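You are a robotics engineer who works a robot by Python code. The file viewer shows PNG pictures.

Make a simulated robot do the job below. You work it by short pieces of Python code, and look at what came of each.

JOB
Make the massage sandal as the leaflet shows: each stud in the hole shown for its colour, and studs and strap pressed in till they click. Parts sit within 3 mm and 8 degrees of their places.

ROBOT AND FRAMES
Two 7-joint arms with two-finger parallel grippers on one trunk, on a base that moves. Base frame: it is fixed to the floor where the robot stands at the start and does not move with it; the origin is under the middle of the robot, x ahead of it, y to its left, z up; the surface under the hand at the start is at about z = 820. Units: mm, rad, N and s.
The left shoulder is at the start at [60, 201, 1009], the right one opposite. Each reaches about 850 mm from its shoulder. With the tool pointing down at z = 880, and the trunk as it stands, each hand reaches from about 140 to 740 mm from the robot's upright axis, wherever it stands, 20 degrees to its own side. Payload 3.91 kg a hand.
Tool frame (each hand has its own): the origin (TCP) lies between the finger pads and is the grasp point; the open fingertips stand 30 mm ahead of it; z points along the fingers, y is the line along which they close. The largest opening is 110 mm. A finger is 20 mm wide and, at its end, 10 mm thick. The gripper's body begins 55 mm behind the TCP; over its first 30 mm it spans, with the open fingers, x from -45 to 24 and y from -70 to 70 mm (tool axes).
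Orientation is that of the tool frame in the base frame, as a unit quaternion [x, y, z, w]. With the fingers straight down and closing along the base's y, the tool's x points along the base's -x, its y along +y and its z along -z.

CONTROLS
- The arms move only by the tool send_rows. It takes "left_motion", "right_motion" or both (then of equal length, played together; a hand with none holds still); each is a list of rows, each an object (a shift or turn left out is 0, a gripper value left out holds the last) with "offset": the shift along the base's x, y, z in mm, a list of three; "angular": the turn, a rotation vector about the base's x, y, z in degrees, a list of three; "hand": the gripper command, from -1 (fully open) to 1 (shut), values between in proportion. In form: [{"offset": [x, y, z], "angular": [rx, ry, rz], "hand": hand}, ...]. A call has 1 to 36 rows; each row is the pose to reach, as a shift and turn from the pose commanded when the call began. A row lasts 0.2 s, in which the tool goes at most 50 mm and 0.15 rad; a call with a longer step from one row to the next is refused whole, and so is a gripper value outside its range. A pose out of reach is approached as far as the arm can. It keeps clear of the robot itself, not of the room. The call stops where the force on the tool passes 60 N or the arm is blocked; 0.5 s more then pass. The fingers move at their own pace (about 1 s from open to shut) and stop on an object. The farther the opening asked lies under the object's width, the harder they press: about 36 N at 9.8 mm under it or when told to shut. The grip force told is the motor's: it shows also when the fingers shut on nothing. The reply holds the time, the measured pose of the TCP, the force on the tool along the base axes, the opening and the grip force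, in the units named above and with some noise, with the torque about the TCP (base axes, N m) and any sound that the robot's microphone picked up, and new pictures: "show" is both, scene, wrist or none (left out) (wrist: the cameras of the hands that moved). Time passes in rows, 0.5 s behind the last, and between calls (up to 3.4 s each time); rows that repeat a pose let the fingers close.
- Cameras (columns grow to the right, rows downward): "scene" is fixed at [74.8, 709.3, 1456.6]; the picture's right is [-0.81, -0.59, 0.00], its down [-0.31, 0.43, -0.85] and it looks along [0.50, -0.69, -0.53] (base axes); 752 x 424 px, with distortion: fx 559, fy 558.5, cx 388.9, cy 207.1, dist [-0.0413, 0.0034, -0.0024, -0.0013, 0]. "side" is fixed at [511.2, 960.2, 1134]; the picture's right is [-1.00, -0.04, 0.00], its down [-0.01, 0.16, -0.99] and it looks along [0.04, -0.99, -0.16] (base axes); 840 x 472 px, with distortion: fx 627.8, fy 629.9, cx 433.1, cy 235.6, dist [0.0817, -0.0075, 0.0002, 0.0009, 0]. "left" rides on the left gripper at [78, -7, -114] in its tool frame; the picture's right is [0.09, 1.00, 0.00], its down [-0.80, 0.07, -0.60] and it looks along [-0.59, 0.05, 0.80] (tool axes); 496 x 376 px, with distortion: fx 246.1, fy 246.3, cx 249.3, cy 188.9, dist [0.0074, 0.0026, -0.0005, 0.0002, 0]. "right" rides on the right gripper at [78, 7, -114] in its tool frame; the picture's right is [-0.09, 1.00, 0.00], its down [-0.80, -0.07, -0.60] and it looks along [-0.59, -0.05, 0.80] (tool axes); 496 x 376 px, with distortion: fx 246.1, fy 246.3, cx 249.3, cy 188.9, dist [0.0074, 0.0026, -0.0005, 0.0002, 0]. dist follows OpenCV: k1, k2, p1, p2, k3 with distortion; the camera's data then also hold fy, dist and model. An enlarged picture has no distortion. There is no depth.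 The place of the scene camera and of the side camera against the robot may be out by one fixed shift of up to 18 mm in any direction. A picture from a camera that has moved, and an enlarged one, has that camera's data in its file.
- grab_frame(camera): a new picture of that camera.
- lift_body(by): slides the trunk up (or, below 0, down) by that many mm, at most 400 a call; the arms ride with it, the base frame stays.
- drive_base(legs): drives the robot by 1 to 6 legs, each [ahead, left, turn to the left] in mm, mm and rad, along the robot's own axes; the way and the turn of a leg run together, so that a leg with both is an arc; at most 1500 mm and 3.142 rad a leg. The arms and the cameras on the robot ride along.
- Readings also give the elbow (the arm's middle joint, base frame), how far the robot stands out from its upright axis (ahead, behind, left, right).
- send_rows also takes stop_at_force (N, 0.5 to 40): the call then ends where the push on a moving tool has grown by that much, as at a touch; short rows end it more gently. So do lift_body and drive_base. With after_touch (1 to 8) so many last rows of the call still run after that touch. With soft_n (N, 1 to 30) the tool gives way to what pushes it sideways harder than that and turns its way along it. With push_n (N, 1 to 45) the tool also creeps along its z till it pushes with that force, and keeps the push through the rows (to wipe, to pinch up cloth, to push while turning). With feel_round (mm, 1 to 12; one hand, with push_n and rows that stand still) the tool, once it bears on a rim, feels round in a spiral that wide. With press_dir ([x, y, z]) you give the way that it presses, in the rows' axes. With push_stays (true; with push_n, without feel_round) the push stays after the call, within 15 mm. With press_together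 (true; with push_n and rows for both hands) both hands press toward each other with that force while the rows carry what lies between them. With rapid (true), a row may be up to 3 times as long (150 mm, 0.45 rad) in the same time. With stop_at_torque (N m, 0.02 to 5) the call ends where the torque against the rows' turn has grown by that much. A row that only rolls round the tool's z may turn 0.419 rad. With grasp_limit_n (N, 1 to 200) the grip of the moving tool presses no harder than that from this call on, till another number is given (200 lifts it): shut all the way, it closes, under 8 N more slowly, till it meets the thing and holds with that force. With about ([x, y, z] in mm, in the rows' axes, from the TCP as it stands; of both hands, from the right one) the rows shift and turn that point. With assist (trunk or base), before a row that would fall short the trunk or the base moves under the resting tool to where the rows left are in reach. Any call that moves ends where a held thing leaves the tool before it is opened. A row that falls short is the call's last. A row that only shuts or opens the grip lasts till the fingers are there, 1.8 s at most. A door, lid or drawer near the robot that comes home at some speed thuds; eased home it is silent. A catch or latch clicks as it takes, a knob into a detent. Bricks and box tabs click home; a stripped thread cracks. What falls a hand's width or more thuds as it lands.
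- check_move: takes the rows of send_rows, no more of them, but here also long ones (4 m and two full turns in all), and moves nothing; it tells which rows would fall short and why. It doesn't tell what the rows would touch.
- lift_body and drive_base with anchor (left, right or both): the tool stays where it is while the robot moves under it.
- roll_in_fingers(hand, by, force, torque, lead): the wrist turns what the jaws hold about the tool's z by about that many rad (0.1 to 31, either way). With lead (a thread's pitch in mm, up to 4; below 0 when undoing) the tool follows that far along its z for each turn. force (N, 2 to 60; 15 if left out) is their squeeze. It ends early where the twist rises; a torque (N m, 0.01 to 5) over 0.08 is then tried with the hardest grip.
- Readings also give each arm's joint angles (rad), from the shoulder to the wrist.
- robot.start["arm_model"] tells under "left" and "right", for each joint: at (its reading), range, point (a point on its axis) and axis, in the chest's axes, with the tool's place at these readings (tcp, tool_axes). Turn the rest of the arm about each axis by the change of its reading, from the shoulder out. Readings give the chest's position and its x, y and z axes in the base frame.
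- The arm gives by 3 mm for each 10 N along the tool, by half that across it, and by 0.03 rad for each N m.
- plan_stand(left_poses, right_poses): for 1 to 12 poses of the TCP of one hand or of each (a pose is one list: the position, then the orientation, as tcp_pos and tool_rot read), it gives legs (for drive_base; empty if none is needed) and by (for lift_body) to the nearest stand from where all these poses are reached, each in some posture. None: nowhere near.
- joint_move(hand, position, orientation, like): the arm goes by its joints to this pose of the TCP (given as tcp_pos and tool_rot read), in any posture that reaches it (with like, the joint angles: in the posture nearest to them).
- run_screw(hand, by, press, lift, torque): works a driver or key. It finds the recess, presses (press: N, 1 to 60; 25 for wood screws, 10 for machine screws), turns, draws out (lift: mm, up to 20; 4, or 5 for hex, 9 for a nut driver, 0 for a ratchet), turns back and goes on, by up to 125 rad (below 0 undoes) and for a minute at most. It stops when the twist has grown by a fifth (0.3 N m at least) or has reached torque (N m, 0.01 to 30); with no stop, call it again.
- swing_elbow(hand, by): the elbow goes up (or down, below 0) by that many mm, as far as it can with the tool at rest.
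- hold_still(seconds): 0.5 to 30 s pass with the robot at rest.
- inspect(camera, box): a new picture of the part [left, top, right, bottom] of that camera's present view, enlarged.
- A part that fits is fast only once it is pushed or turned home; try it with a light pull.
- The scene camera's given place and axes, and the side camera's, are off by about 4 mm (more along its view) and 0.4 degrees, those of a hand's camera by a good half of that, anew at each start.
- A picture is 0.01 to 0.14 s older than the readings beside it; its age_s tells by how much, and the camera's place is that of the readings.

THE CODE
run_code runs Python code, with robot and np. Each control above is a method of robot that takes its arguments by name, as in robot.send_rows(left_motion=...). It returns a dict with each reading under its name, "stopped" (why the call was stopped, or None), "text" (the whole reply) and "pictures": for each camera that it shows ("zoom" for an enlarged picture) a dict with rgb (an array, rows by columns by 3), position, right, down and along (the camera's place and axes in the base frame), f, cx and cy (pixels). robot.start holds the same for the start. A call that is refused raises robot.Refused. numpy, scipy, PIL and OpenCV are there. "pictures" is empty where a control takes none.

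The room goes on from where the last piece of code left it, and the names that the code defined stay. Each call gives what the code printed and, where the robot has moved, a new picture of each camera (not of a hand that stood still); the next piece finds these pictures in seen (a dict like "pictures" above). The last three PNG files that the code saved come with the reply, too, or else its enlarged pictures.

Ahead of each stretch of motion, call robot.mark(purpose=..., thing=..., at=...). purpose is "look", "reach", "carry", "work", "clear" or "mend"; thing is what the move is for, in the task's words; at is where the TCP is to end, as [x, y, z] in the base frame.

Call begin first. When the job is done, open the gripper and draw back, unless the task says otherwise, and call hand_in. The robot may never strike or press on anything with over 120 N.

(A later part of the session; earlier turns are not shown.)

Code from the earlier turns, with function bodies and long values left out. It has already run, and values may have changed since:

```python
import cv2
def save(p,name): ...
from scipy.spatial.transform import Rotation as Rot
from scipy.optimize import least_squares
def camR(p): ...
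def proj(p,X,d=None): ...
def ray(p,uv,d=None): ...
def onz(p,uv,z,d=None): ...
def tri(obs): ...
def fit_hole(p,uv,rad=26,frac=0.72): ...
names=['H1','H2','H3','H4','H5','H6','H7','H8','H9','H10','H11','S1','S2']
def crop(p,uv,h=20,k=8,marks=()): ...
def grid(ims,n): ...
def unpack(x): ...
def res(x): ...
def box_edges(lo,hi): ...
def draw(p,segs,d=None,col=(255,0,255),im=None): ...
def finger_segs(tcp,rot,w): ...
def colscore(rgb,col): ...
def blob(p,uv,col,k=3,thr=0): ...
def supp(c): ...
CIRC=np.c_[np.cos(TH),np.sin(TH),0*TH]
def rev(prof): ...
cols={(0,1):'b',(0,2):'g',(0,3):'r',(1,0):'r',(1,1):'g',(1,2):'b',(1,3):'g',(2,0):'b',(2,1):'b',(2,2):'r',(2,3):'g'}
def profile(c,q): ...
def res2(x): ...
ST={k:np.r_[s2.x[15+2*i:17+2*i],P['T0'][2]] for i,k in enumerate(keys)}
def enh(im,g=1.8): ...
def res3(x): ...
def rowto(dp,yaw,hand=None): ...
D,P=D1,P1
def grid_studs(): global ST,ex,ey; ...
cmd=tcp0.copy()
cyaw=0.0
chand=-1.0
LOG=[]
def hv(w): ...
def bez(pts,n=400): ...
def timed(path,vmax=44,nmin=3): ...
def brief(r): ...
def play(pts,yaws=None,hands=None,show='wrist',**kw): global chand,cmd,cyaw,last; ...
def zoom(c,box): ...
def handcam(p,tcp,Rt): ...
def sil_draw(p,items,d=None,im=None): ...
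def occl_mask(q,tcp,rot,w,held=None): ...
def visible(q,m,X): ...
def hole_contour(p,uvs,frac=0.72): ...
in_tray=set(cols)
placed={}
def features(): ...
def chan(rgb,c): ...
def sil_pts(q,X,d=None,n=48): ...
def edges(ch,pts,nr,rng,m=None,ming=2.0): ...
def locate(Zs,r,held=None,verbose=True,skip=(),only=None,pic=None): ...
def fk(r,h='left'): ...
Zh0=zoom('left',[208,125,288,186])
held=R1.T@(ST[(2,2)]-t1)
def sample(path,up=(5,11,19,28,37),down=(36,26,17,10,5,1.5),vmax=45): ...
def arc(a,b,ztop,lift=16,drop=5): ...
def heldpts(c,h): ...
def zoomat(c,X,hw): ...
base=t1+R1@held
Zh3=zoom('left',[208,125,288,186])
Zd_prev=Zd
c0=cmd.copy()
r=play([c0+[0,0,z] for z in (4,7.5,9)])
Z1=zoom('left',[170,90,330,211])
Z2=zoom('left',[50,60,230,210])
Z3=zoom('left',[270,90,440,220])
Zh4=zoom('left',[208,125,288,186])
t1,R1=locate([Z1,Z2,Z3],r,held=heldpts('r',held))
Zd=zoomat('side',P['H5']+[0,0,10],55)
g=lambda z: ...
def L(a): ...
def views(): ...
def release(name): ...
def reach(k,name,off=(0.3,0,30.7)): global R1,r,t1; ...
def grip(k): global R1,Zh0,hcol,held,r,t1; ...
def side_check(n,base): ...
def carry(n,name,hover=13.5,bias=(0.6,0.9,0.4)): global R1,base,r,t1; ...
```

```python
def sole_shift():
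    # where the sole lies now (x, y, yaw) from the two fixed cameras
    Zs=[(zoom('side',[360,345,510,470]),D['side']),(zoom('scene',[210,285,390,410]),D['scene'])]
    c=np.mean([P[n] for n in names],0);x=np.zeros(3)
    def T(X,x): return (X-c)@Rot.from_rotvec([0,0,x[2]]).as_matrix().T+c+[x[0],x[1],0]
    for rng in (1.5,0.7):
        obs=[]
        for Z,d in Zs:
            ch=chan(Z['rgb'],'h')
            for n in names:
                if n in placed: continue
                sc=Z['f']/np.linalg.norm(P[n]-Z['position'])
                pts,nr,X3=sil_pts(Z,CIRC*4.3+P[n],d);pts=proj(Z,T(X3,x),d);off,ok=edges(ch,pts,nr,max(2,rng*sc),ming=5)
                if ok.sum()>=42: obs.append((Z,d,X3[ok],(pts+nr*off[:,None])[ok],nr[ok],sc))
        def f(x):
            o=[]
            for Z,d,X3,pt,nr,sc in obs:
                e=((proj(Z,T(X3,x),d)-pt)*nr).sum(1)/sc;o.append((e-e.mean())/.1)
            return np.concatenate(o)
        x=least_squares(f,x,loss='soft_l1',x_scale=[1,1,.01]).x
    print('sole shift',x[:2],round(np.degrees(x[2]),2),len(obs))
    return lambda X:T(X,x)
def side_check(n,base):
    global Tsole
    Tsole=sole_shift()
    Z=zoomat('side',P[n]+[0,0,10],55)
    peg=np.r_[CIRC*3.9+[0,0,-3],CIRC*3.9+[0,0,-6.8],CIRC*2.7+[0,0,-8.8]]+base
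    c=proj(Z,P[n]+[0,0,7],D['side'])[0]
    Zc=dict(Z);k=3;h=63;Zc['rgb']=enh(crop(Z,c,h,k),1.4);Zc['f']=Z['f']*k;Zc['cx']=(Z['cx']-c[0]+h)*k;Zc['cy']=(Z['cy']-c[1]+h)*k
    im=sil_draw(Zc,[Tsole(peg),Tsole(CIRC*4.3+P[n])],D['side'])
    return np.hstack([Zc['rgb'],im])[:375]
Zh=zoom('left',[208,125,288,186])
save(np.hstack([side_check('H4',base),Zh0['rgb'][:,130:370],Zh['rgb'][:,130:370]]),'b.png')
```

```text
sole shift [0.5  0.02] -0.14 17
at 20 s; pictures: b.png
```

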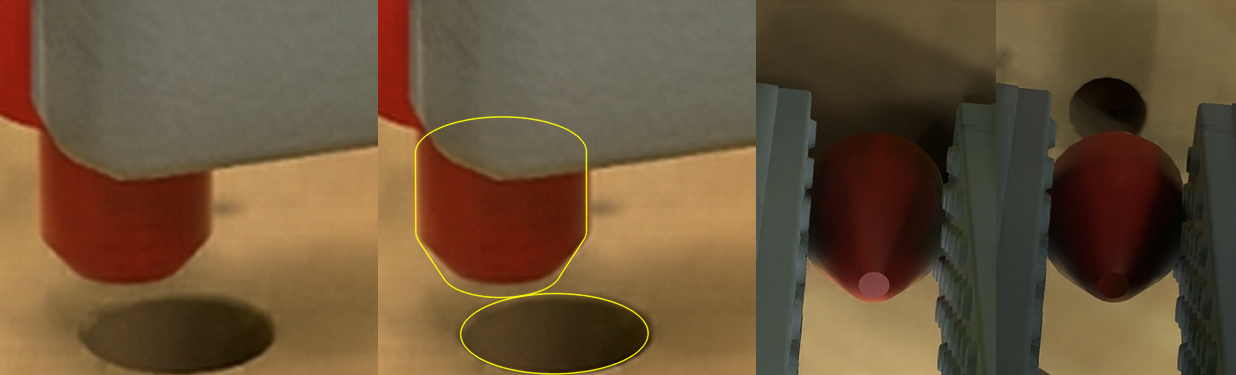

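```python
def insert(n):
    global t1,R1,r,base
    dl=P[n]-base;c0=cmd.copy();xy=dl*[1,1,0];h=-dl[2];gap=h-8.5
    zs=[gap*.25,gap*.65,gap+1,gap+3.5,gap+6,h]
    r=play([c0+xy*f+[0,0,-z] for f,z in zip((.75,1,1,1,1,1),zs)],stop_at_force=9,show='none')
    t1,R1=locate(views(),r,held=heldpts(hcol,held),only=[m for m in names if m!=n])
    base=t1+R1@held;print('to go',P[n]-base,'act-cmd',t1-cmd,'heard',r.get('heard'))
    return r['stopped'] is None and base[2]-P[n][2]<3.5 and np.linalg.norm((base-P[n])[:2])<1.2
def press(n,name):
    global t1,R1,r,base
    snapped=r.get('heard')
    z0=-(base[2]-P[n][2])+0.3*max(0,r['left_force'][2])   # command at which it would sit flush without force
    robot.mark(purpose='work',thing=name,at=L(cmd+[0,0,z0]))
    c0=cmd.copy()
    r=play([c0+[0,0,z] for z in ((z0-6.8)*.4,(z0-6.8)*.75,z0-6.8)],show='none')
    print('heard',r.get('heard'))
    if not (r.get('heard') or snapped): print('NO SNAP');return False
    c1=cmd.copy()
    r=play([c1+[0,0,z] for z in (4,7.5,9.2)],show='none')
    t1,R1=locate(views(),r,held=heldpts(hcol,held),only=[m for m in names if m!=n])
    base=t1+R1@held;print('after pull',P[n]-base,'heard',r.get('heard'))
    Zh=zoom('left',[208,125,288,186]);Z=zoomat('side',P[n]+[0,0,10],55)
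    save(np.hstack([Z['rgb'][50:425,150:700],Zh0['rgb'][:,130:370],Zh['rgb'][:,130:370]]),'c.png')
    placed[n]=hcol
    return base[2]-P[n][2]<0.7 and not r.get('heard')
if insert('H4'): print(press('H4','second red stud'))
```

```text
t 21.2 tcp [534.  318.2 885.1] cmd [535.85 318.17 885.67] rot [ 0.12  0.   20.98] F [-0.2, 0.8, 0.7] T [0.05, -0.02, 0.01] w 13.4 gf 36.0 stopped None
locate d [0.41 0.59 1.97] deg [-0.01  0.04  0.11] n ['H2', 'H5', 'H6', 'H5', 'H6', 'H7', 'H8', 'S1', 'H1', 'H2'] rms mm 0.086 tip [534.38 318.84 857.07]
to go [ 0.1   0.29 -0.62] act-cmd [-1.44  0.62  1.4 ] heard None
t 22.0 tcp [533.9 317.5 885.3] cmd [535.85 318.17 878.45] rot [ 0.23 -0.46 20.98] F [0.8, 1.2, 12.5] T [0.07, 0.03, 0.05] w 13.4 gf 36.1 stopped None
heard snap
t 23.0 tcp [535.6 317.7 886.3] cmd [535.85 318.17 887.65] rot [ 0.23 -0.12 20.98] F [-0.6, 0.4, -2.0] T [0.06, 0.02, 0.0] w 13.4 gf 36.1 stopped None
locate d [-0.93  1.62 -0.63] deg [-0.61  0.25  0.09] n ['H2', 'H5', 'H6', 'H5', 'H6', 'H7', 'H8', 'S1', 'H1', 'H2'] rms mm 0.097 tip [534.57 319.13 855.67]
after pull [-0.09  0.03  0.79] heard None
True
at 23 s; pictures: scene, left, side, c.png
```

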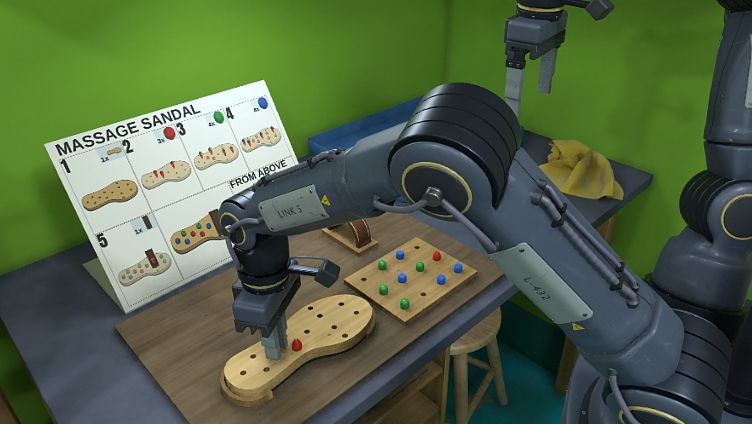

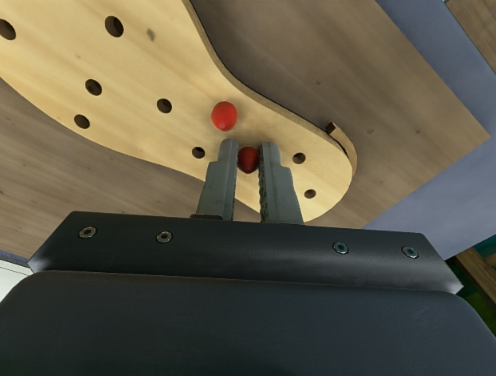

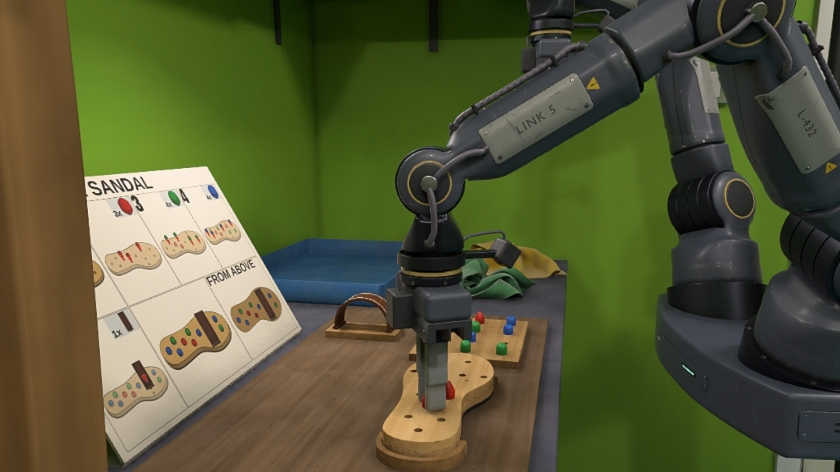

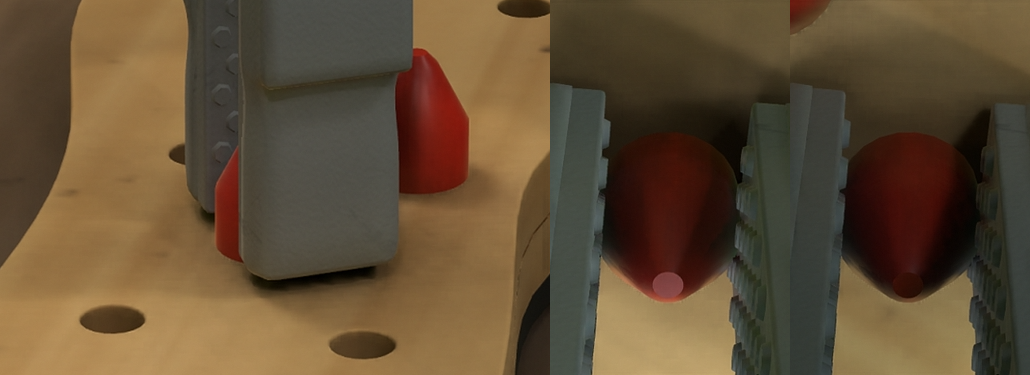

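```python
def tilt_err(r):
    z=Rot.from_quat(r['left_tool_rot']).as_matrix()[:,2];return np.degrees(np.cross(z,[0,0,-1]))
def play(pts,yaws=None,hands=None,show='wrist',tilt=None,right=None,**kw):
    global cmd,cyaw,chand,last
    rows=[];n=len(pts)
    for i,p in enumerate(pts):
        row=rowto(np.array(p)-cmd,0 if yaws is None else yaws[i]-cyaw,None if hands is None else hands[i])
        if tilt is not None:
            row['angular']=L(np.degrees((Rot.from_rotvec(np.radians(row['angular']))*Rot.from_rotvec(np.radians(tilt[i]))).as_rotvec()))
        rows.append(row)
    if right is not None: kw['right_motion']=[{'offset':L(o)} for o in right]
    r=robot.send_rows(left_motion=rows,show=show,**kw)
    cmd=np.array(pts[-1],float)
    if yaws is not None: cyaw=float(yaws[-1])
    last=r;LOG.append((cmd.copy(),cyaw,r));brief(r)
    if r.get('heard'): print('HEARD',r['heard'])
    return r
def reach(k,name,off=(1.5,0,30.5),right=None):
    global t1,R1,r
    tg=ST[k]+off
    robot.mark(purpose='reach',thing=name,at=L(tg))
    pts,e=sample(arc(cmd,tg,925,lift=17,drop=22))
    te=tilt_err(last)
    r=play(pts,tilt=e[:,None]*te if np.linalg.norm(te)>0.3 else None,right=None if right is None else e[:,None]*np.array(right))
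    t1,R1=locate(views(),r,pic='a.png',only=list(cols)+['T0'])
    h=R1.T@(ST[k]-t1);print('stud in tool',h,'act-cmd',t1-cmd)
    save(zoomat('side',ST[k]+[0,0,10],55),'b.png')
    return abs(h[0])<3.5 and abs(h[1])<1.5 and 30.8<h[2]<33.3
release('second red stud')
print(reach((1,0),'third red stud',right=(0,-100,0)))
```

```text
t 23.8 tcp [535.8 317.8 888.1] cmd [535.85 318.17 887.65] rot [ 0.23 -0.12 20.98] F [0.4, 0.4, -0.1] T [0.02, 0.02, 0.0] w 22.3 gf 0.1 stopped None
t 28.1 tcp [471.8 -25.  871.7] cmd [474.76 -25.53 871.06] rot [ 0.23  0.   20.98] F [-0.8, 0.5, -0.2] T [-0.01, -0.04, -0.01] w 22.3 gf 0.1 stopped None
locate d [ 1.91  0.14 -0.87] deg [0.2  1.03 0.23] n [(1, 0), (2, 0), (2, 0), (2, 1), (2, 2), (2, 3)] rms mm 0.237 tip [473.15 -24.63 840.83]
stud in tool [ 0.21 -0.88 30.27] act-cmd [-1.05  0.67 -0.23]
False
at 28 s; pictures: scene, right, left, side, a.png, b.png
```

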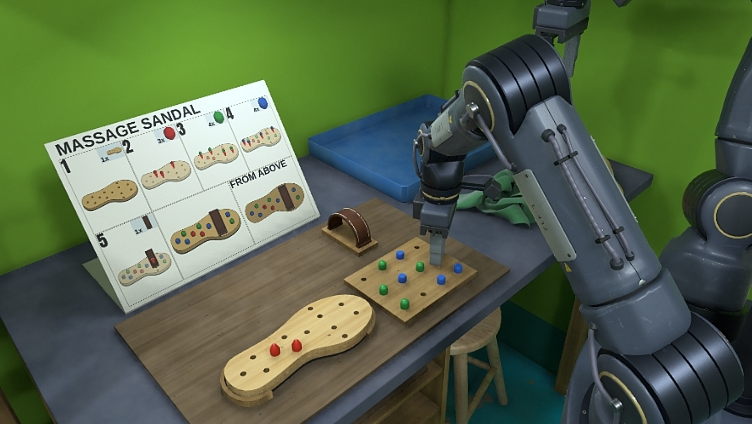

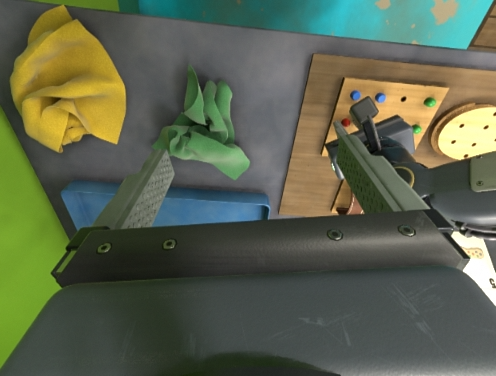

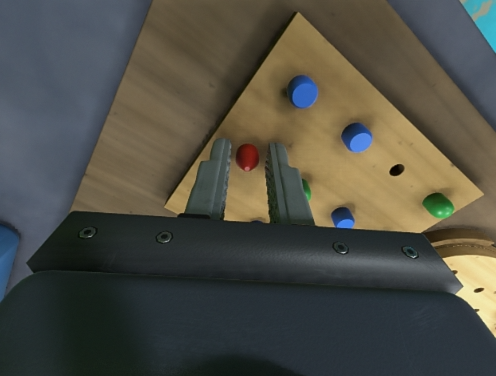

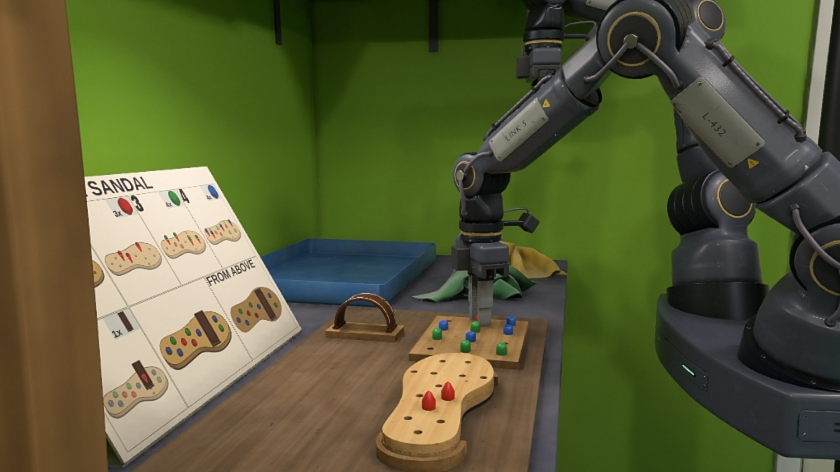

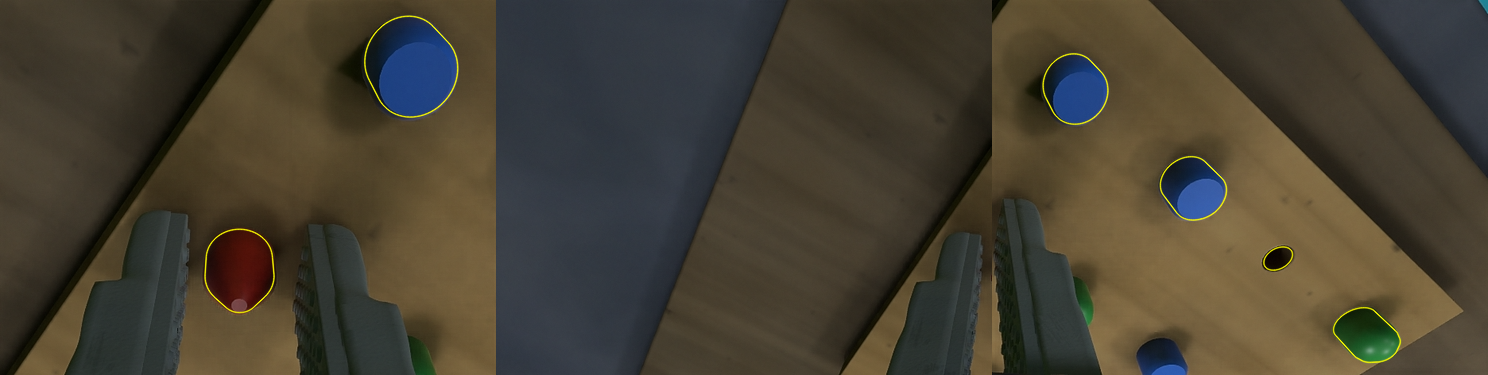

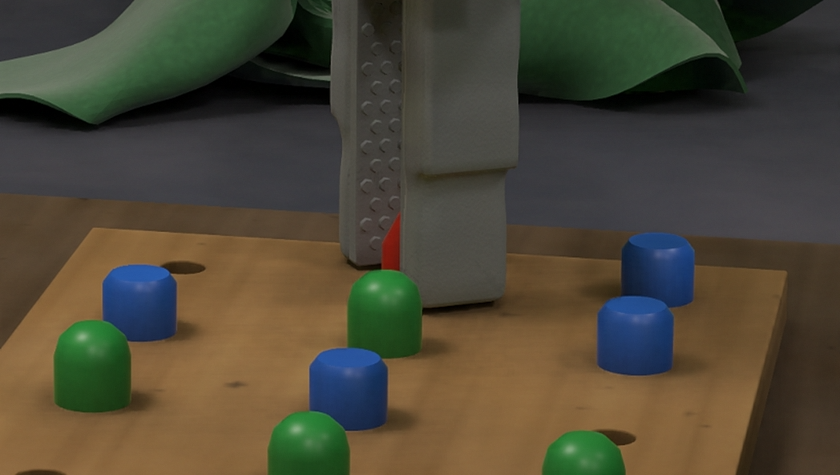

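```python
Zs=[(zoomat('side',ST[k]+[0,0,8],45),D['side'],k) for k in ((0,1),(1,2),(2,1),(0,2),(1,3),(2,3))]+[(zoomat('scene',ST[k]+[0,0,8],45),D['scene'],k) for k in ((0,1),(1,2),(2,1),(2,0),(0,2),(1,3),(2,3))]
Tsole=sole_shift()
Zs+=[(zoomat(c,P[n]+[0,0,8],45),D[c],n) for c in ('side','scene') for n in ('H4','H5')]
def profile(c,q):
    R=q[0]
    if c=='r': return [(R,0),(R,q[1]),(q[2],q[3]),(q[4],q[5])]
    if c=='g': return [(R,0)]+[(R*np.cos(a),q[6]+(q[11]-q[6])*np.sin(a)) for a in np.radians([0,20,40,60,78])]
    if c=='b': return [(R,0),(R,q[12]),(q[13],q[14])]
ks=sorted(set(z[2] for z in Zs),key=str)
q=np.array([7,8,3.6,15.5,1.3,19, 10,0,0,0,0,17, 11,5.7,13.]);x=np.r_[q,np.zeros(2*len(ks))]
def pos(k,x): 
    i=ks.index(k);return (ST[k] if k in ST else Tsole(P[k]))+[x[15+2*i],x[16+2*i],0]
cc=lambda k:cols[k] if k in cols else placed[k]
for rng in (1.2,.7):
    ob=[]
    for Z,d,k in Zs:
        sc=Z['f']/np.linalg.norm(pos(k,x)-Z['position'])
        pts,nr,X3=sil_pts(Z,rev(profile(cc(k),x))+pos(k,x),d,n=64);off,ok=edges(chan(Z['rgb'],cc(k)),pts,nr,rng*sc)
        ob.append((Z,d,k,(pts+nr*off[:,None])[ok],sc))
    def f(x):
        o=[]
        for Z,d,k,pt,sc in ob:
            uv=proj(Z,rev(profile(cc(k),x))+pos(k,x),d);H=uv[cv2.convexHull(uv.astype(np.float32),returnPoints=False)[:,0]]
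            sg=np.roll(H,-1,0)-H;nr=np.c_[sg[:,1],-sg[:,0]];nr/=np.linalg.norm(nr,axis=1,keepdims=True)
            if ((H-H.mean(0))*nr).sum()<0: nr=-nr
            o.append((pt@nr.T-(H*nr).sum(1)).max(1)/sc/.1)
        return np.concatenate(o+[(x[:15]-q)/1.0,x[15:]/.3])
    so=least_squares(f,x,loss='soft_l1',diff_step=1e-4);x=so.x
print(x[:15],0.1*np.sqrt(np.mean(so.fun**2)));print({k:x[15+2*i:17+2*i] for i,k in enumerate(ks)})
Q=x[:15].copy()
t1,R1=locate(views(),r,pic='a.png',only=list(cols)+['T0']);print(R1.T@(ST[(1,0)]-t1))
```

```text
sole shift [ 0.22 -1.13] -0.16 22
[ 7.4   8.13  3.08 16.45  1.48 18.17  8.88  0.    0.   -0.    0.   16.02 10.05  5.91 12.17] 0.09759381204331749
{(0, 1): array([ 0.09, -0.26]), (0, 2): array([ 0.07, -0.09]), (1, 2): array([ 0.11, -0.32]), (1, 3): array([ 0.11, -0.31]), (2, 0): array([ 0.14, -0.32]), (2, 1): array([ 0.09, -0.26]), (2, 3): array([ 0.08, -0.27]), 'H4': array([-0.03, -0.12]), 'H5': array([-0.04, -0.17])}
locate d [ 1.3   0.04 -0.46] deg [0.13 0.2  0.12] n [(1, 0), (2, 0), (2, 0), (2, 1), (2, 2), (2, 3)] rms mm 0.205 tip [472.97 -24.77 841.24]
[-0.   -0.82 30.68]
at 28 s; pictures: a.png
```

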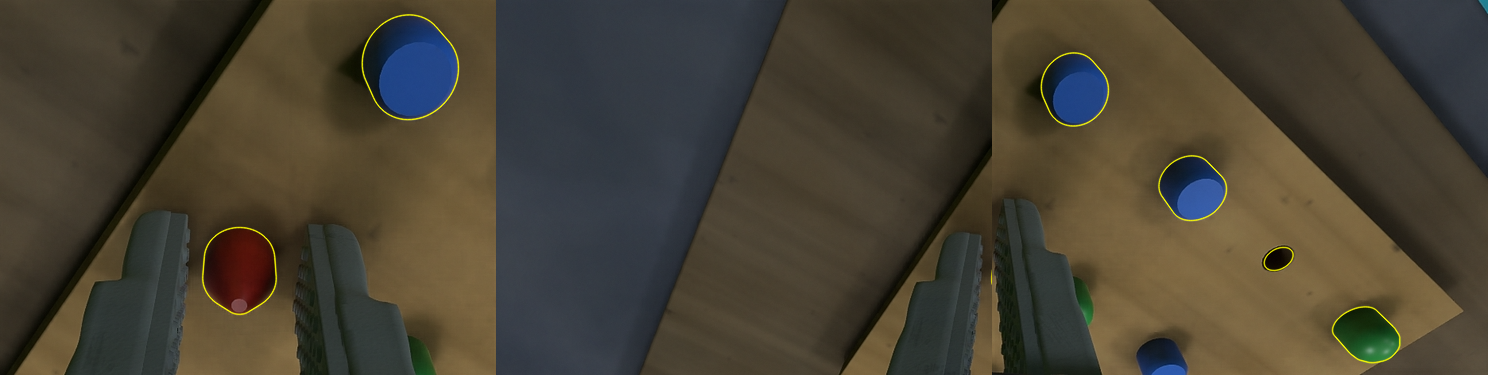

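```python
def grip(k):
    global t1,R1,r,held,Zh0,hcol
    h=R1.T@(ST[k]-t1);want=np.array([h[0],-.15,31.9]);e=h-want
    if abs(e[1])>1.2 or e[2]<-1.0 or e[2]>(1.2 if cols[k]!='b' else 2):
        tg=cmd+R1@e;r=play([tg,tg],hands=[None,1],show='none')
    else: r=play([cmd.copy()],hands=[1],show='none')
    t1,R1=locate(views(),r,only=list(cols)+['T0'],skip=[k])
    held=R1.T@(ST[k]-t1);print('stud base in tool',held);held[1]=-0.15;hcol=cols[k]
    Zh0=zoom('left',[208,125,288,186]);in_tray.discard(k)
    assert 12<r['left_width']<15
def carry(n,name,hover=13.5,bias=(-1.0,0.3,1.0)):
    global t1,R1,r,base
    Ts=sole_shift()
    Rn=(Rot.from_euler('z',cyaw,degrees=True)*Rot.from_quat([0,1,0,0])).as_matrix()
    tg=Ts(P[n])+[0,0,hover]-Rn@held-bias
    robot.mark(purpose='carry',thing=name,at=L(tg-[0,0,hover]))
    pts,e=sample(arc(cmd,tg,936,drop=16))
    r=play(pts)
    t1,R1=locate(views(),r,held=heldpts(hcol,held),pic='a.png',only=names)
    base=t1+R1@held;print('to go',P[n]-base,'act-cmd',Ts(t1)-cmd)
    Zh=zoom('left',[208,125,288,186])
    save(np.hstack([side_check(n,base),Zh0['rgb'][:,130:370],Zh['rgb'][:,130:370]]),'b.png')
grip((1,0));carry('H8','third red stud')
```

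```text
t 28.9 tcp [474.2 -26.5 873.5] cmd [475.01 -26.16 872.27] rot [ 0.23  0.   20.98] F [1.1, -0.1, 0.3] T [-0.01, 0.03, 0.0] w 13.5 gf 35.8 stopped None
locate d [ 0.11  1.06 -0.21] deg [0.17 0.79 0.14] n [(2, 0), (1, 2), (2, 0), (2, 1), (2, 2), (2, 3)] rms mm 0.231 tip [473.88 -25.24 843.3 ]
stud base in tool [ 0.65 -0.08 32.75]
sole shift [ 0.22 -1.13] -0.16 22
t 32.3 tcp [537.8 223.1 901. ] cmd [537.79 222.73 898.99] rot [ 0.23  0.   20.98] F [0.3, 0.7, 0.1] T [-0.02, 0.0, -0.02] w 13.5 gf 36.5 stopped None
locate d [-0.67  1.97 -0.19] deg [0.09 0.09 0.21] n ['H6', 'H7', 'H9', 'H10', 'H10', 'H11', 'H1', 'H2', 'H3', 'H4', 'H5', 'H6', 'H7', 'H9', 'S2'] rms mm 0.037 tip [537.06 225.23 870.81]
to go [ -0.36  -1.06 -14.32] act-cmd [-0.57  1.18  1.82]
sole shift [ 0.23 -1.12] -0.16 19
at 32 s; pictures: scene, left, side, a.png, b.png
```

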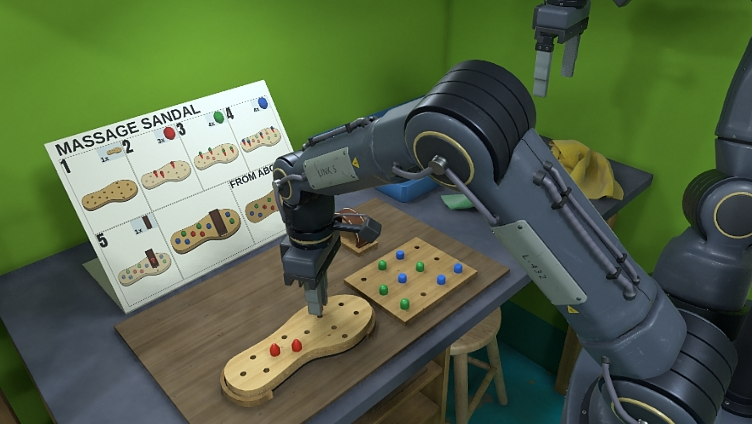

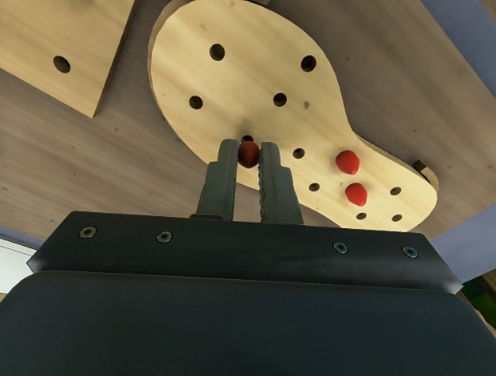

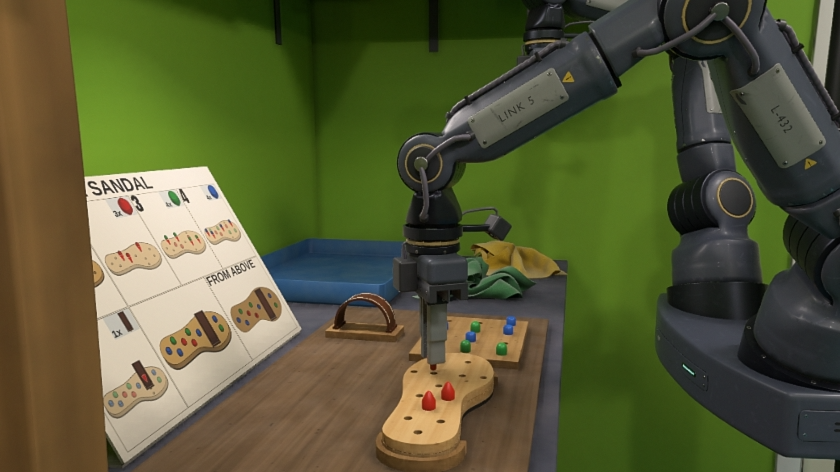

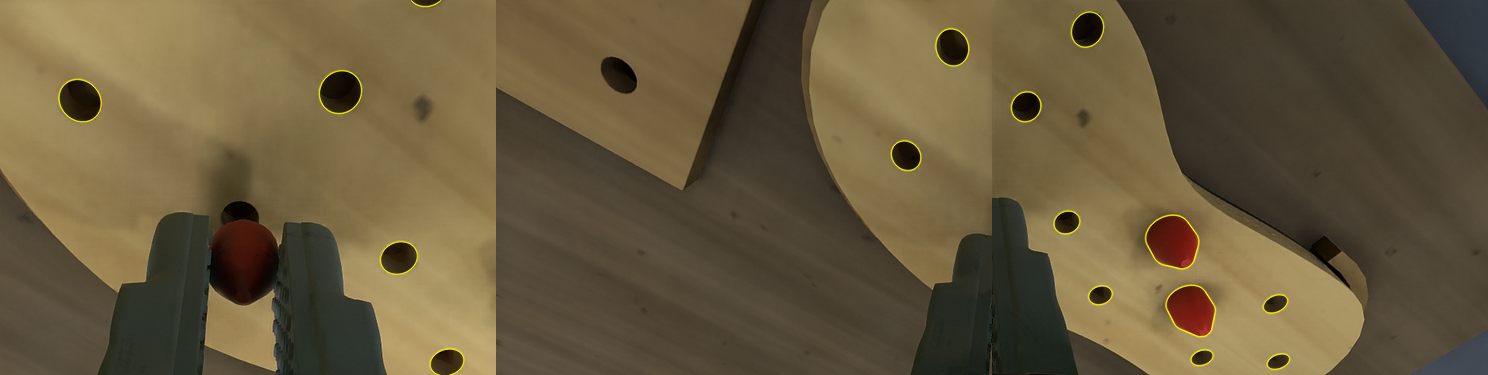

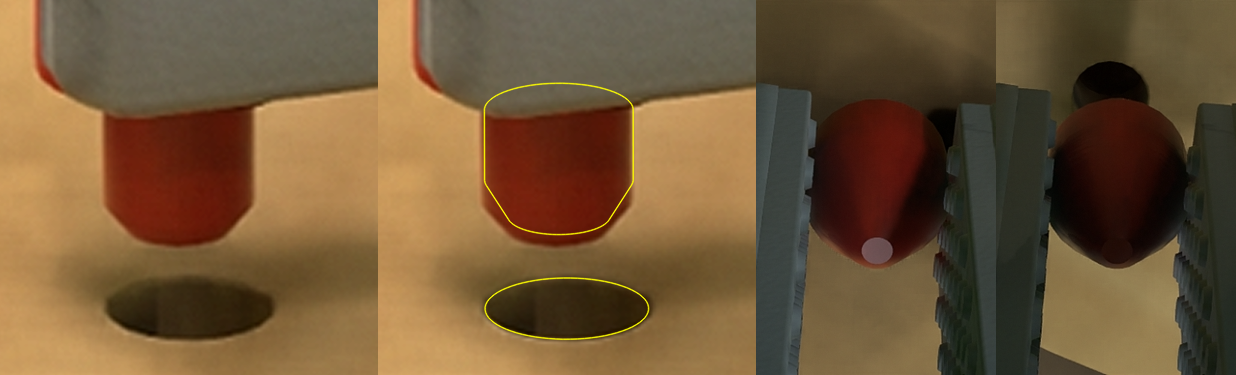

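```python
held[2]+=0.5;base=t1+R1@held
if insert('H8'): print(press('H8','third red stud'))
```

```text
t 33.9 tcp [537.5 222.6 886.2] cmd [537.44 221.67 885.16] rot [ 0.46 -0.12 20.98] F [0.4, 2.3, 4.5] T [0.05, -0.01, 0.02] w 13.5 gf 35.8 stopped None
HEARD snap
locate d [-1.2   0.69  1.68] deg [-0.07  0.07  0.21] n ['H7', 'H9', 'H10', 'H10', 'H11', 'H2', 'H4', 'H5', 'H6', 'H7', 'H9', 'S2'] rms mm 0.038 tip [536.28 223.5  857.88]
to go [ 0.42  0.66 -0.89] act-cmd [-1.13  1.62  2.72] heard snap
t 34.6 tcp [537.7 222.9 886.7] cmd [537.44 221.67 878.82] rot [ 0.35 -0.23 21.09] F [-0.4, 3.7, 15.3] T [0.07, 0.05, -0.01] w 13.5 gf 35.6 stopped None
heard None
t 35.6 tcp [535.6 223.2 887.7] cmd [537.44 221.67 888.02] rot [ 0.35 -0.23 21.09] F [2.2, 2.4, -3.7] T [0.03, -0.13, -0.01] w 13.5 gf 36.0 stopped None
locate d [ 1.38  0.69 -0.62] deg [-0.06  0.99  0.17] n ['H7', 'H9', 'H10', 'H10', 'H11', 'H2', 'H4', 'H5', 'H6', 'H7', 'H9', 'S2'] rms mm 0.041 tip [536.55 224.06 857.08]
after pull [ 0.19  0.11 -0.1 ] heard None
True
at 36 s; pictures: scene, left, side, c.png
```

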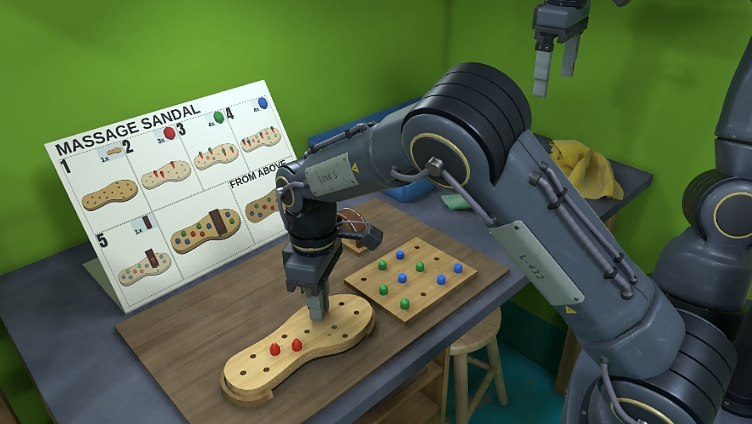

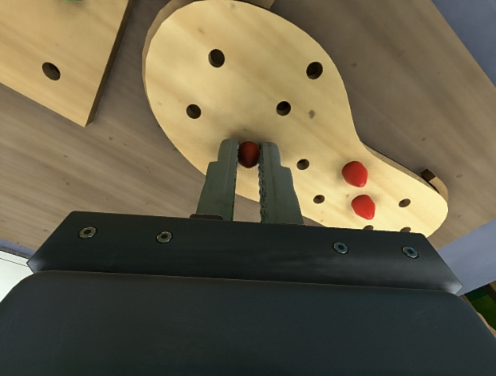

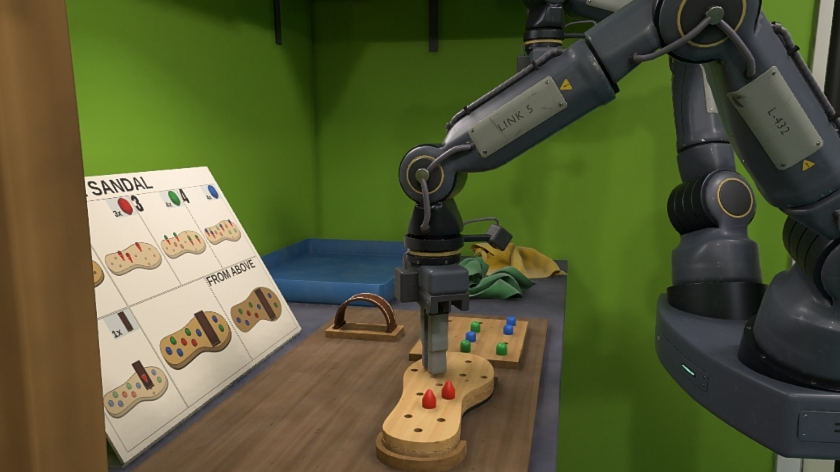

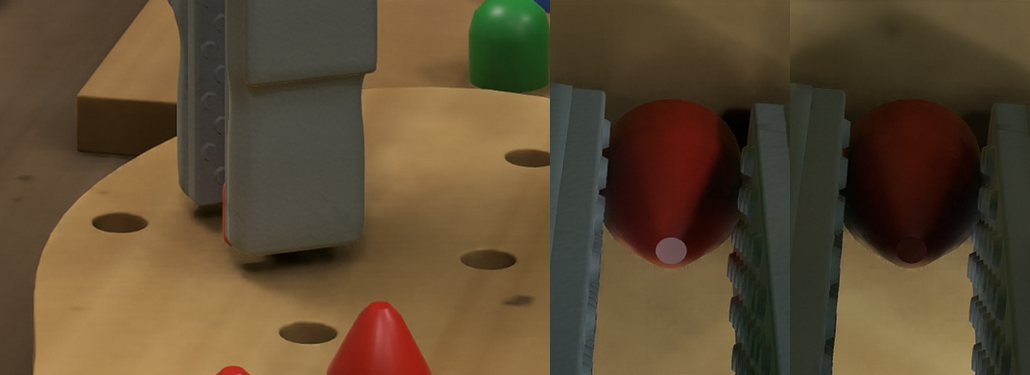

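```python
release('third red stud')
ok=reach((1,3),'first green stud',off=(1.5,-.3,30.7))
if ok:
    grip((1,3));carry('H6','first green stud',bias=(-0.9,0.7,1.3))
```

```text
t 37.2 tcp [536.  222.3 887.2] cmd [537.44 221.67 888.02] rot [ 0.23 -0.12 21.09] F [-0.3, -0.1, -0.2] T [0.02, 0.0, 0.0] w 22.7 gf 0.0 stopped None
t 39.7 tcp [495.7 108.  870.8] cmd [498.42 106.92 871.26] rot [-0.12 -0.12 20.98] F [-1.2, 0.1, 0.9] T [0.0, 0.01, -0.02] w 22.7 gf 0.0 stopped None
locate d [1.12 0.06 1.54] deg [0.02 0.11 0.01] n [(1, 2), (1, 3), (2, 3), (0, 1), (0, 2), (1, 1), (1, 2), (2, 3)] rms mm 0.114 tip [496.83 108.03 842.34]
stud in tool [ 0.21 -0.78 31.79] act-cmd [-1.6   1.14  1.08]
t 40.7 tcp [496.  107.7 871.3] cmd [498.42 106.92 871.26] rot [ 0.    0.   20.98] F [-0.3, -0.5, 0.2] T [0.0, 0.01, 0.0] w 13.1 gf 36.2 stopped None
locate d [ 1.32 -0.03  1.1 ] deg [0.07 0.08 0.03] n [(1, 2), (2, 3), (0, 1), (0, 2), (1, 1), (1, 2), (2, 3)] rms mm 0.113 tip [497.28 107.7  842.4 ]
stud base in tool [ 0.5  -0.33 31.85]
sole shift [ 0.01 -1.12] -0.24 20
t 44.4 tcp [548.9 287.8 897.7] cmd [550.22 287.87 897.78] rot [ 0.    0.   20.98] F [0.0, 0.4, 0.3] T [0.02, -0.02, 0.0] w 13.1 gf 35.9 stopped None
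locate d [-0.05  1.33  1.15] deg [0.   0.02 0.32] n ['H3', 'H4', 'H5', 'H7', 'H7', 'H8', 'S1', 'H1', 'H2', 'H3', 'H4', 'H5'] rms mm 0.082 tip [548.84 289.13 868.85]
to go [  0.39   0.64 -13.27] act-cmd [-1.28  0.06  1.07]
sole shift [ 0.01 -1.12] -0.23 18
at 44 s; pictures: scene, left, side, a.png, b.png
```

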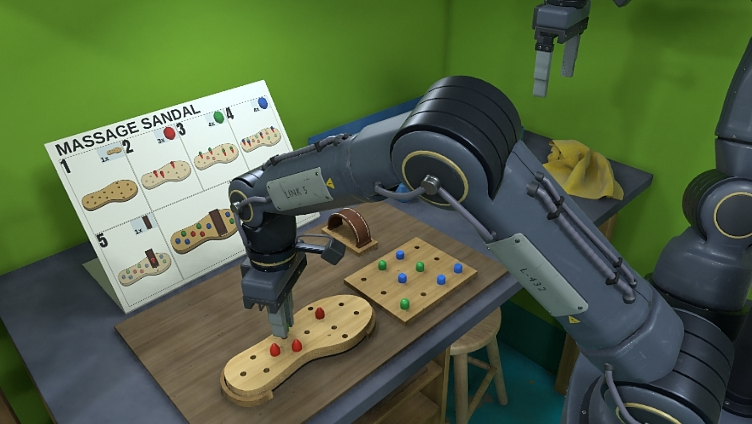

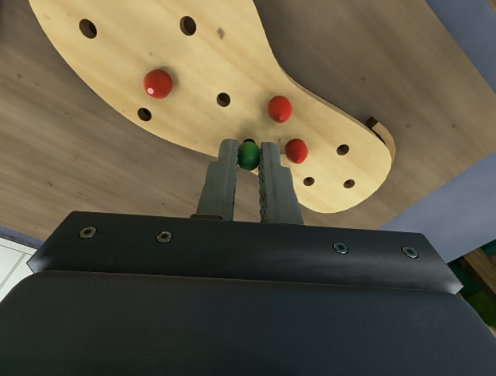

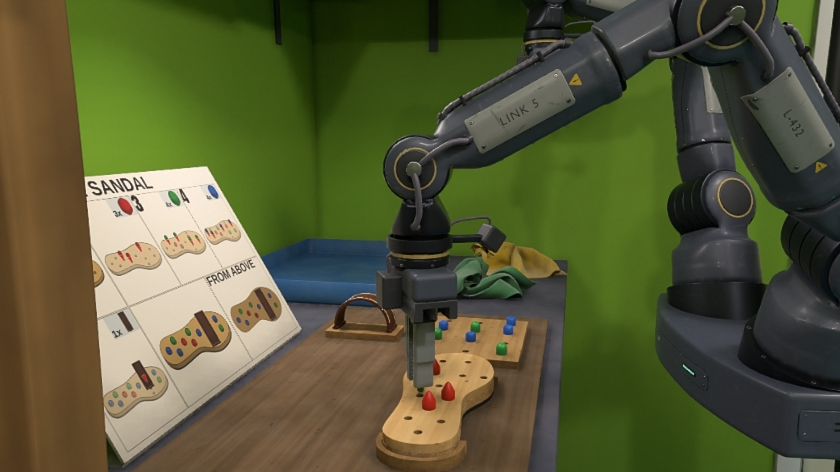

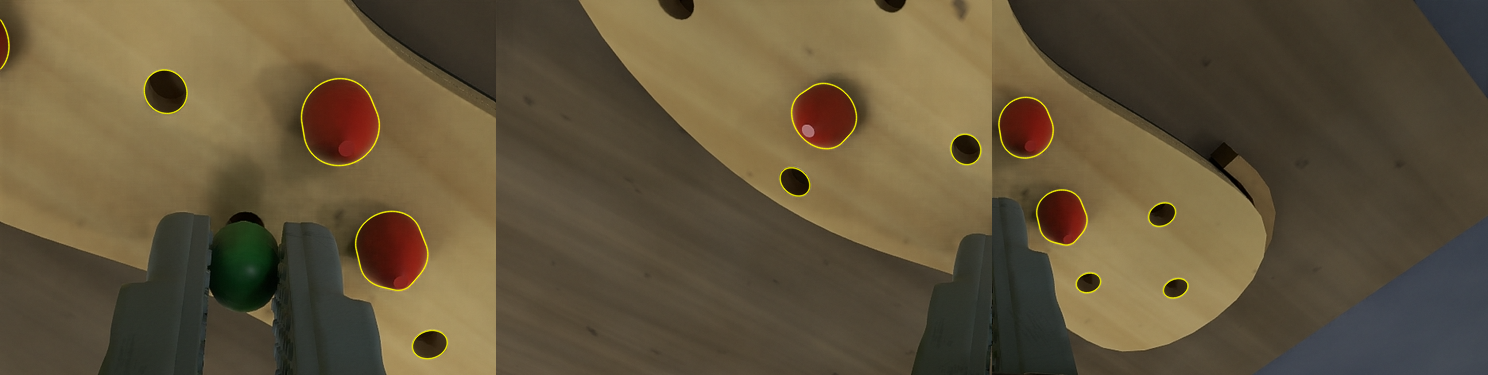

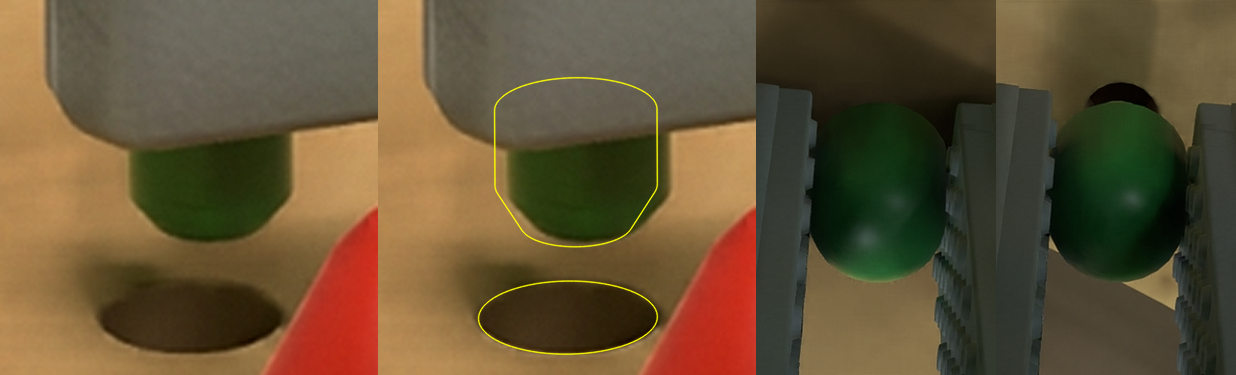

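```python
def seat(n,name,extra=3.8):
    global t1,R1,r,base
    dl=P[n]-base;c0=cmd.copy();xy=dl*[1,1,0];h=-dl[2];gap=h-8.5
    robot.mark(purpose='work',thing=name,at=L(c0+dl))
    zs=[gap*.25,gap*.65,gap+1,gap+4,gap+7,h+1.5,h+extra]
    r=play([c0+xy*f+[0,0,-z] for f,z in zip((.75,1,1,1,1,1,1),zs)],stop_at_force=18,show='none')
    t1,R1=locate(views(),r,held=heldpts(hcol,held),only=[m for m in names if m!=n])
    base=t1+R1@held;print('to go',P[n]-base)
    if r['stopped'] or base[2]-P[n][2]>2.5 or np.linalg.norm((base-P[n])[:2])>1.4: return False
    back=extra
    if not r.get('heard'):
        r=play([cmd+[0,0,-2],cmd+[0,0,-3.5]],show='none');back+=3.5
        if not r.get('heard'): print('NO SNAP');return False
    r=play([cmd+[0,0,(back+2.4)*.65],cmd+[0,0,back+2.4]],show='none')
    t1,R1=locate(views(),r,held=heldpts(hcol,held),only=[m for m in names if m!=n])
    base=t1+R1@held;print('after pull',P[n]-base)
    Zh=zoom('left',[208,125,288,186]);Z=zoomat('side',P[n]+[0,0,10],55)
    save(np.hstack([Z['rgb'][50:425,150:700],Zh0['rgb'][:,130:370],Zh['rgb'][:,130:370]]),'c.png')
    placed[n]=hcol
    return base[2]-P[n][2]<0.7 and not r.get('heard') and r['left_force'][2]<-0.8
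held[0]+=0.6;base=t1+R1@held
ok=seat('H6','first green stud');print(ok)
```

```text
t 46.0 tcp [550.1 288.1 884.1] cmd [551.16 288.72 880.71] rot [ 0.12 -0.23 21.2 ] F [-1.0, 3.1, 8.6] T [0.08, 0.05, 0.02] w 13.1 gf 35.5 stopped None
HEARD snap
locate d [-0.47  1.68  1.28] deg [-0.09  0.03  0.13] n ['H4', 'H5', 'H7', 'H7', 'H8', 'S1', 'H1', 'H2', 'H3', 'H4', 'H5'] rms mm 0.076 tip [549.72 289.81 855.38]
to go [0.06 0.18 0.21]
t 46.7 tcp [550.7 288.6 885.1] cmd [551.16 288.72 886.91] rot [ 0.12 -0.12 20.98] F [-1.5, 0.2, -2.4] T [0.08, -0.05, -0.04] w 13.1 gf 35.9 stopped None
locate d [-0.94  1.27  0.29] deg [-0.23  0.16  0.4 ] n ['H4', 'H5', 'H7', 'H7', 'H8', 'S1', 'H1', 'H2', 'H3', 'H4', 'H5'] rms mm 0.08 tip [549.72 289.82 855.39]
after pull [0.06 0.17 0.2 ]
True
at 47 s; pictures: scene, left, side, c.png
```

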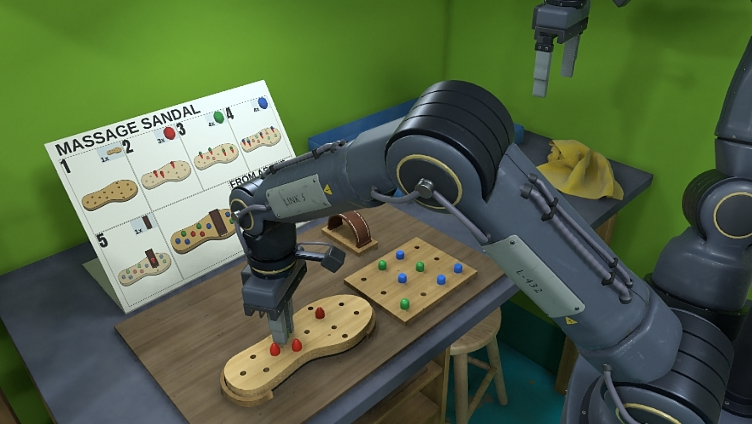

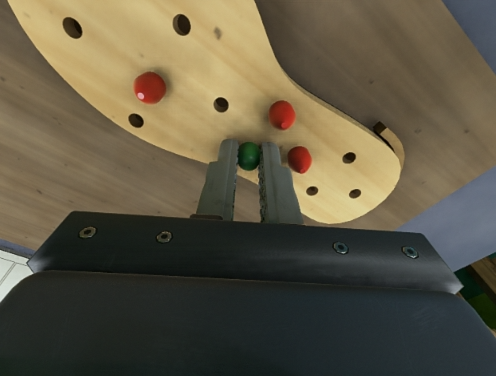

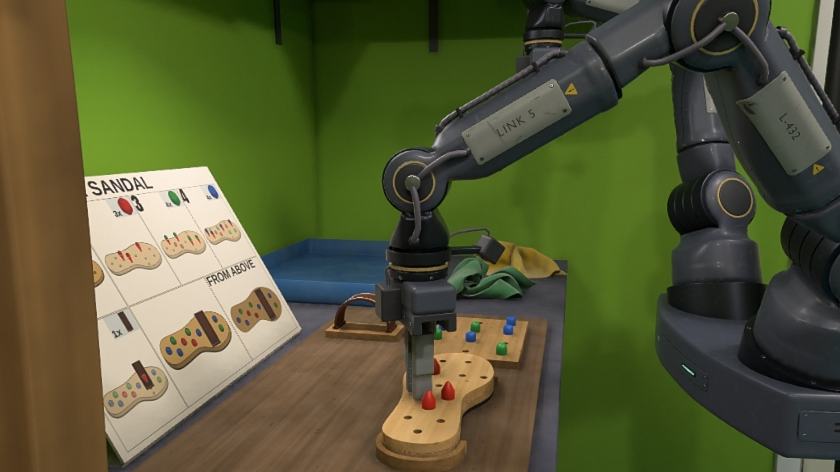

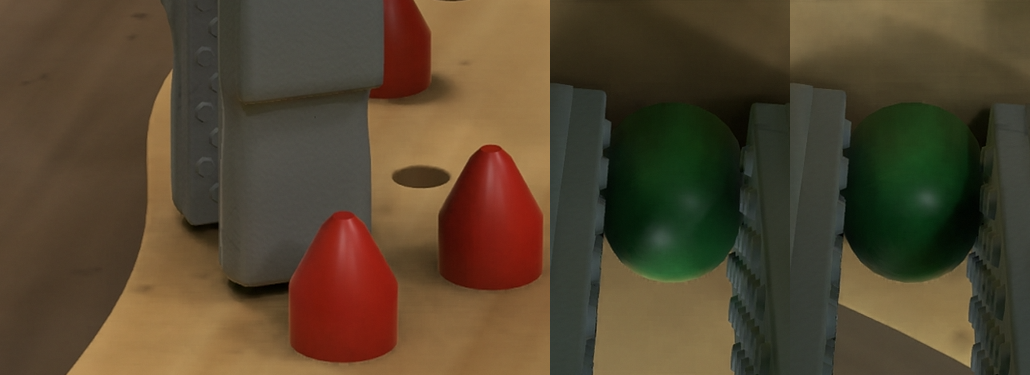

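```python
release('first green stud')
ok=reach((0,2),'second green stud',off=(1.5,-.5,30.7))
if ok:
    Lstrap1=(zoom('left',[90,120,230,226]),t1.copy(),R1.copy())
    grip((0,2));carry('H3','second green stud',bias=(-1.0,0.5,1.2))
```

```text
t 47.6 tcp [550.7 287.3 886.7] cmd [551.16 288.72 886.91] rot [ 0.12 -0.23 20.98] F [0.0, -1.0, 0.1] T [-0.02, 0.03, -0.01] w 22.3 gf 0.0 stopped None
t 50.6 tcp [538.1  50.9 872.4] cmd [539.63  53.64 871.26] rot [ 0.12 -0.12 20.98] F [0.0, 0.0, 0.4] T [-0.02, -0.03, 0.02] w 22.3 gf 0.1 stopped None
locate d [-0.05  1.08 -0.03] deg [0.04 0.06 0.07] n [(0, 1), (0, 2), (1, 2), 'T0', (0, 1), (1, 2), (1, 3), (2, 3)] rms mm 0.153 tip [538.07  52.07 842.37]
stud in tool [-0.8   1.91 31.82] act-cmd [-1.58 -1.67  1.11]
at 51 s; pictures: scene, left, side, a.png, b.png
```

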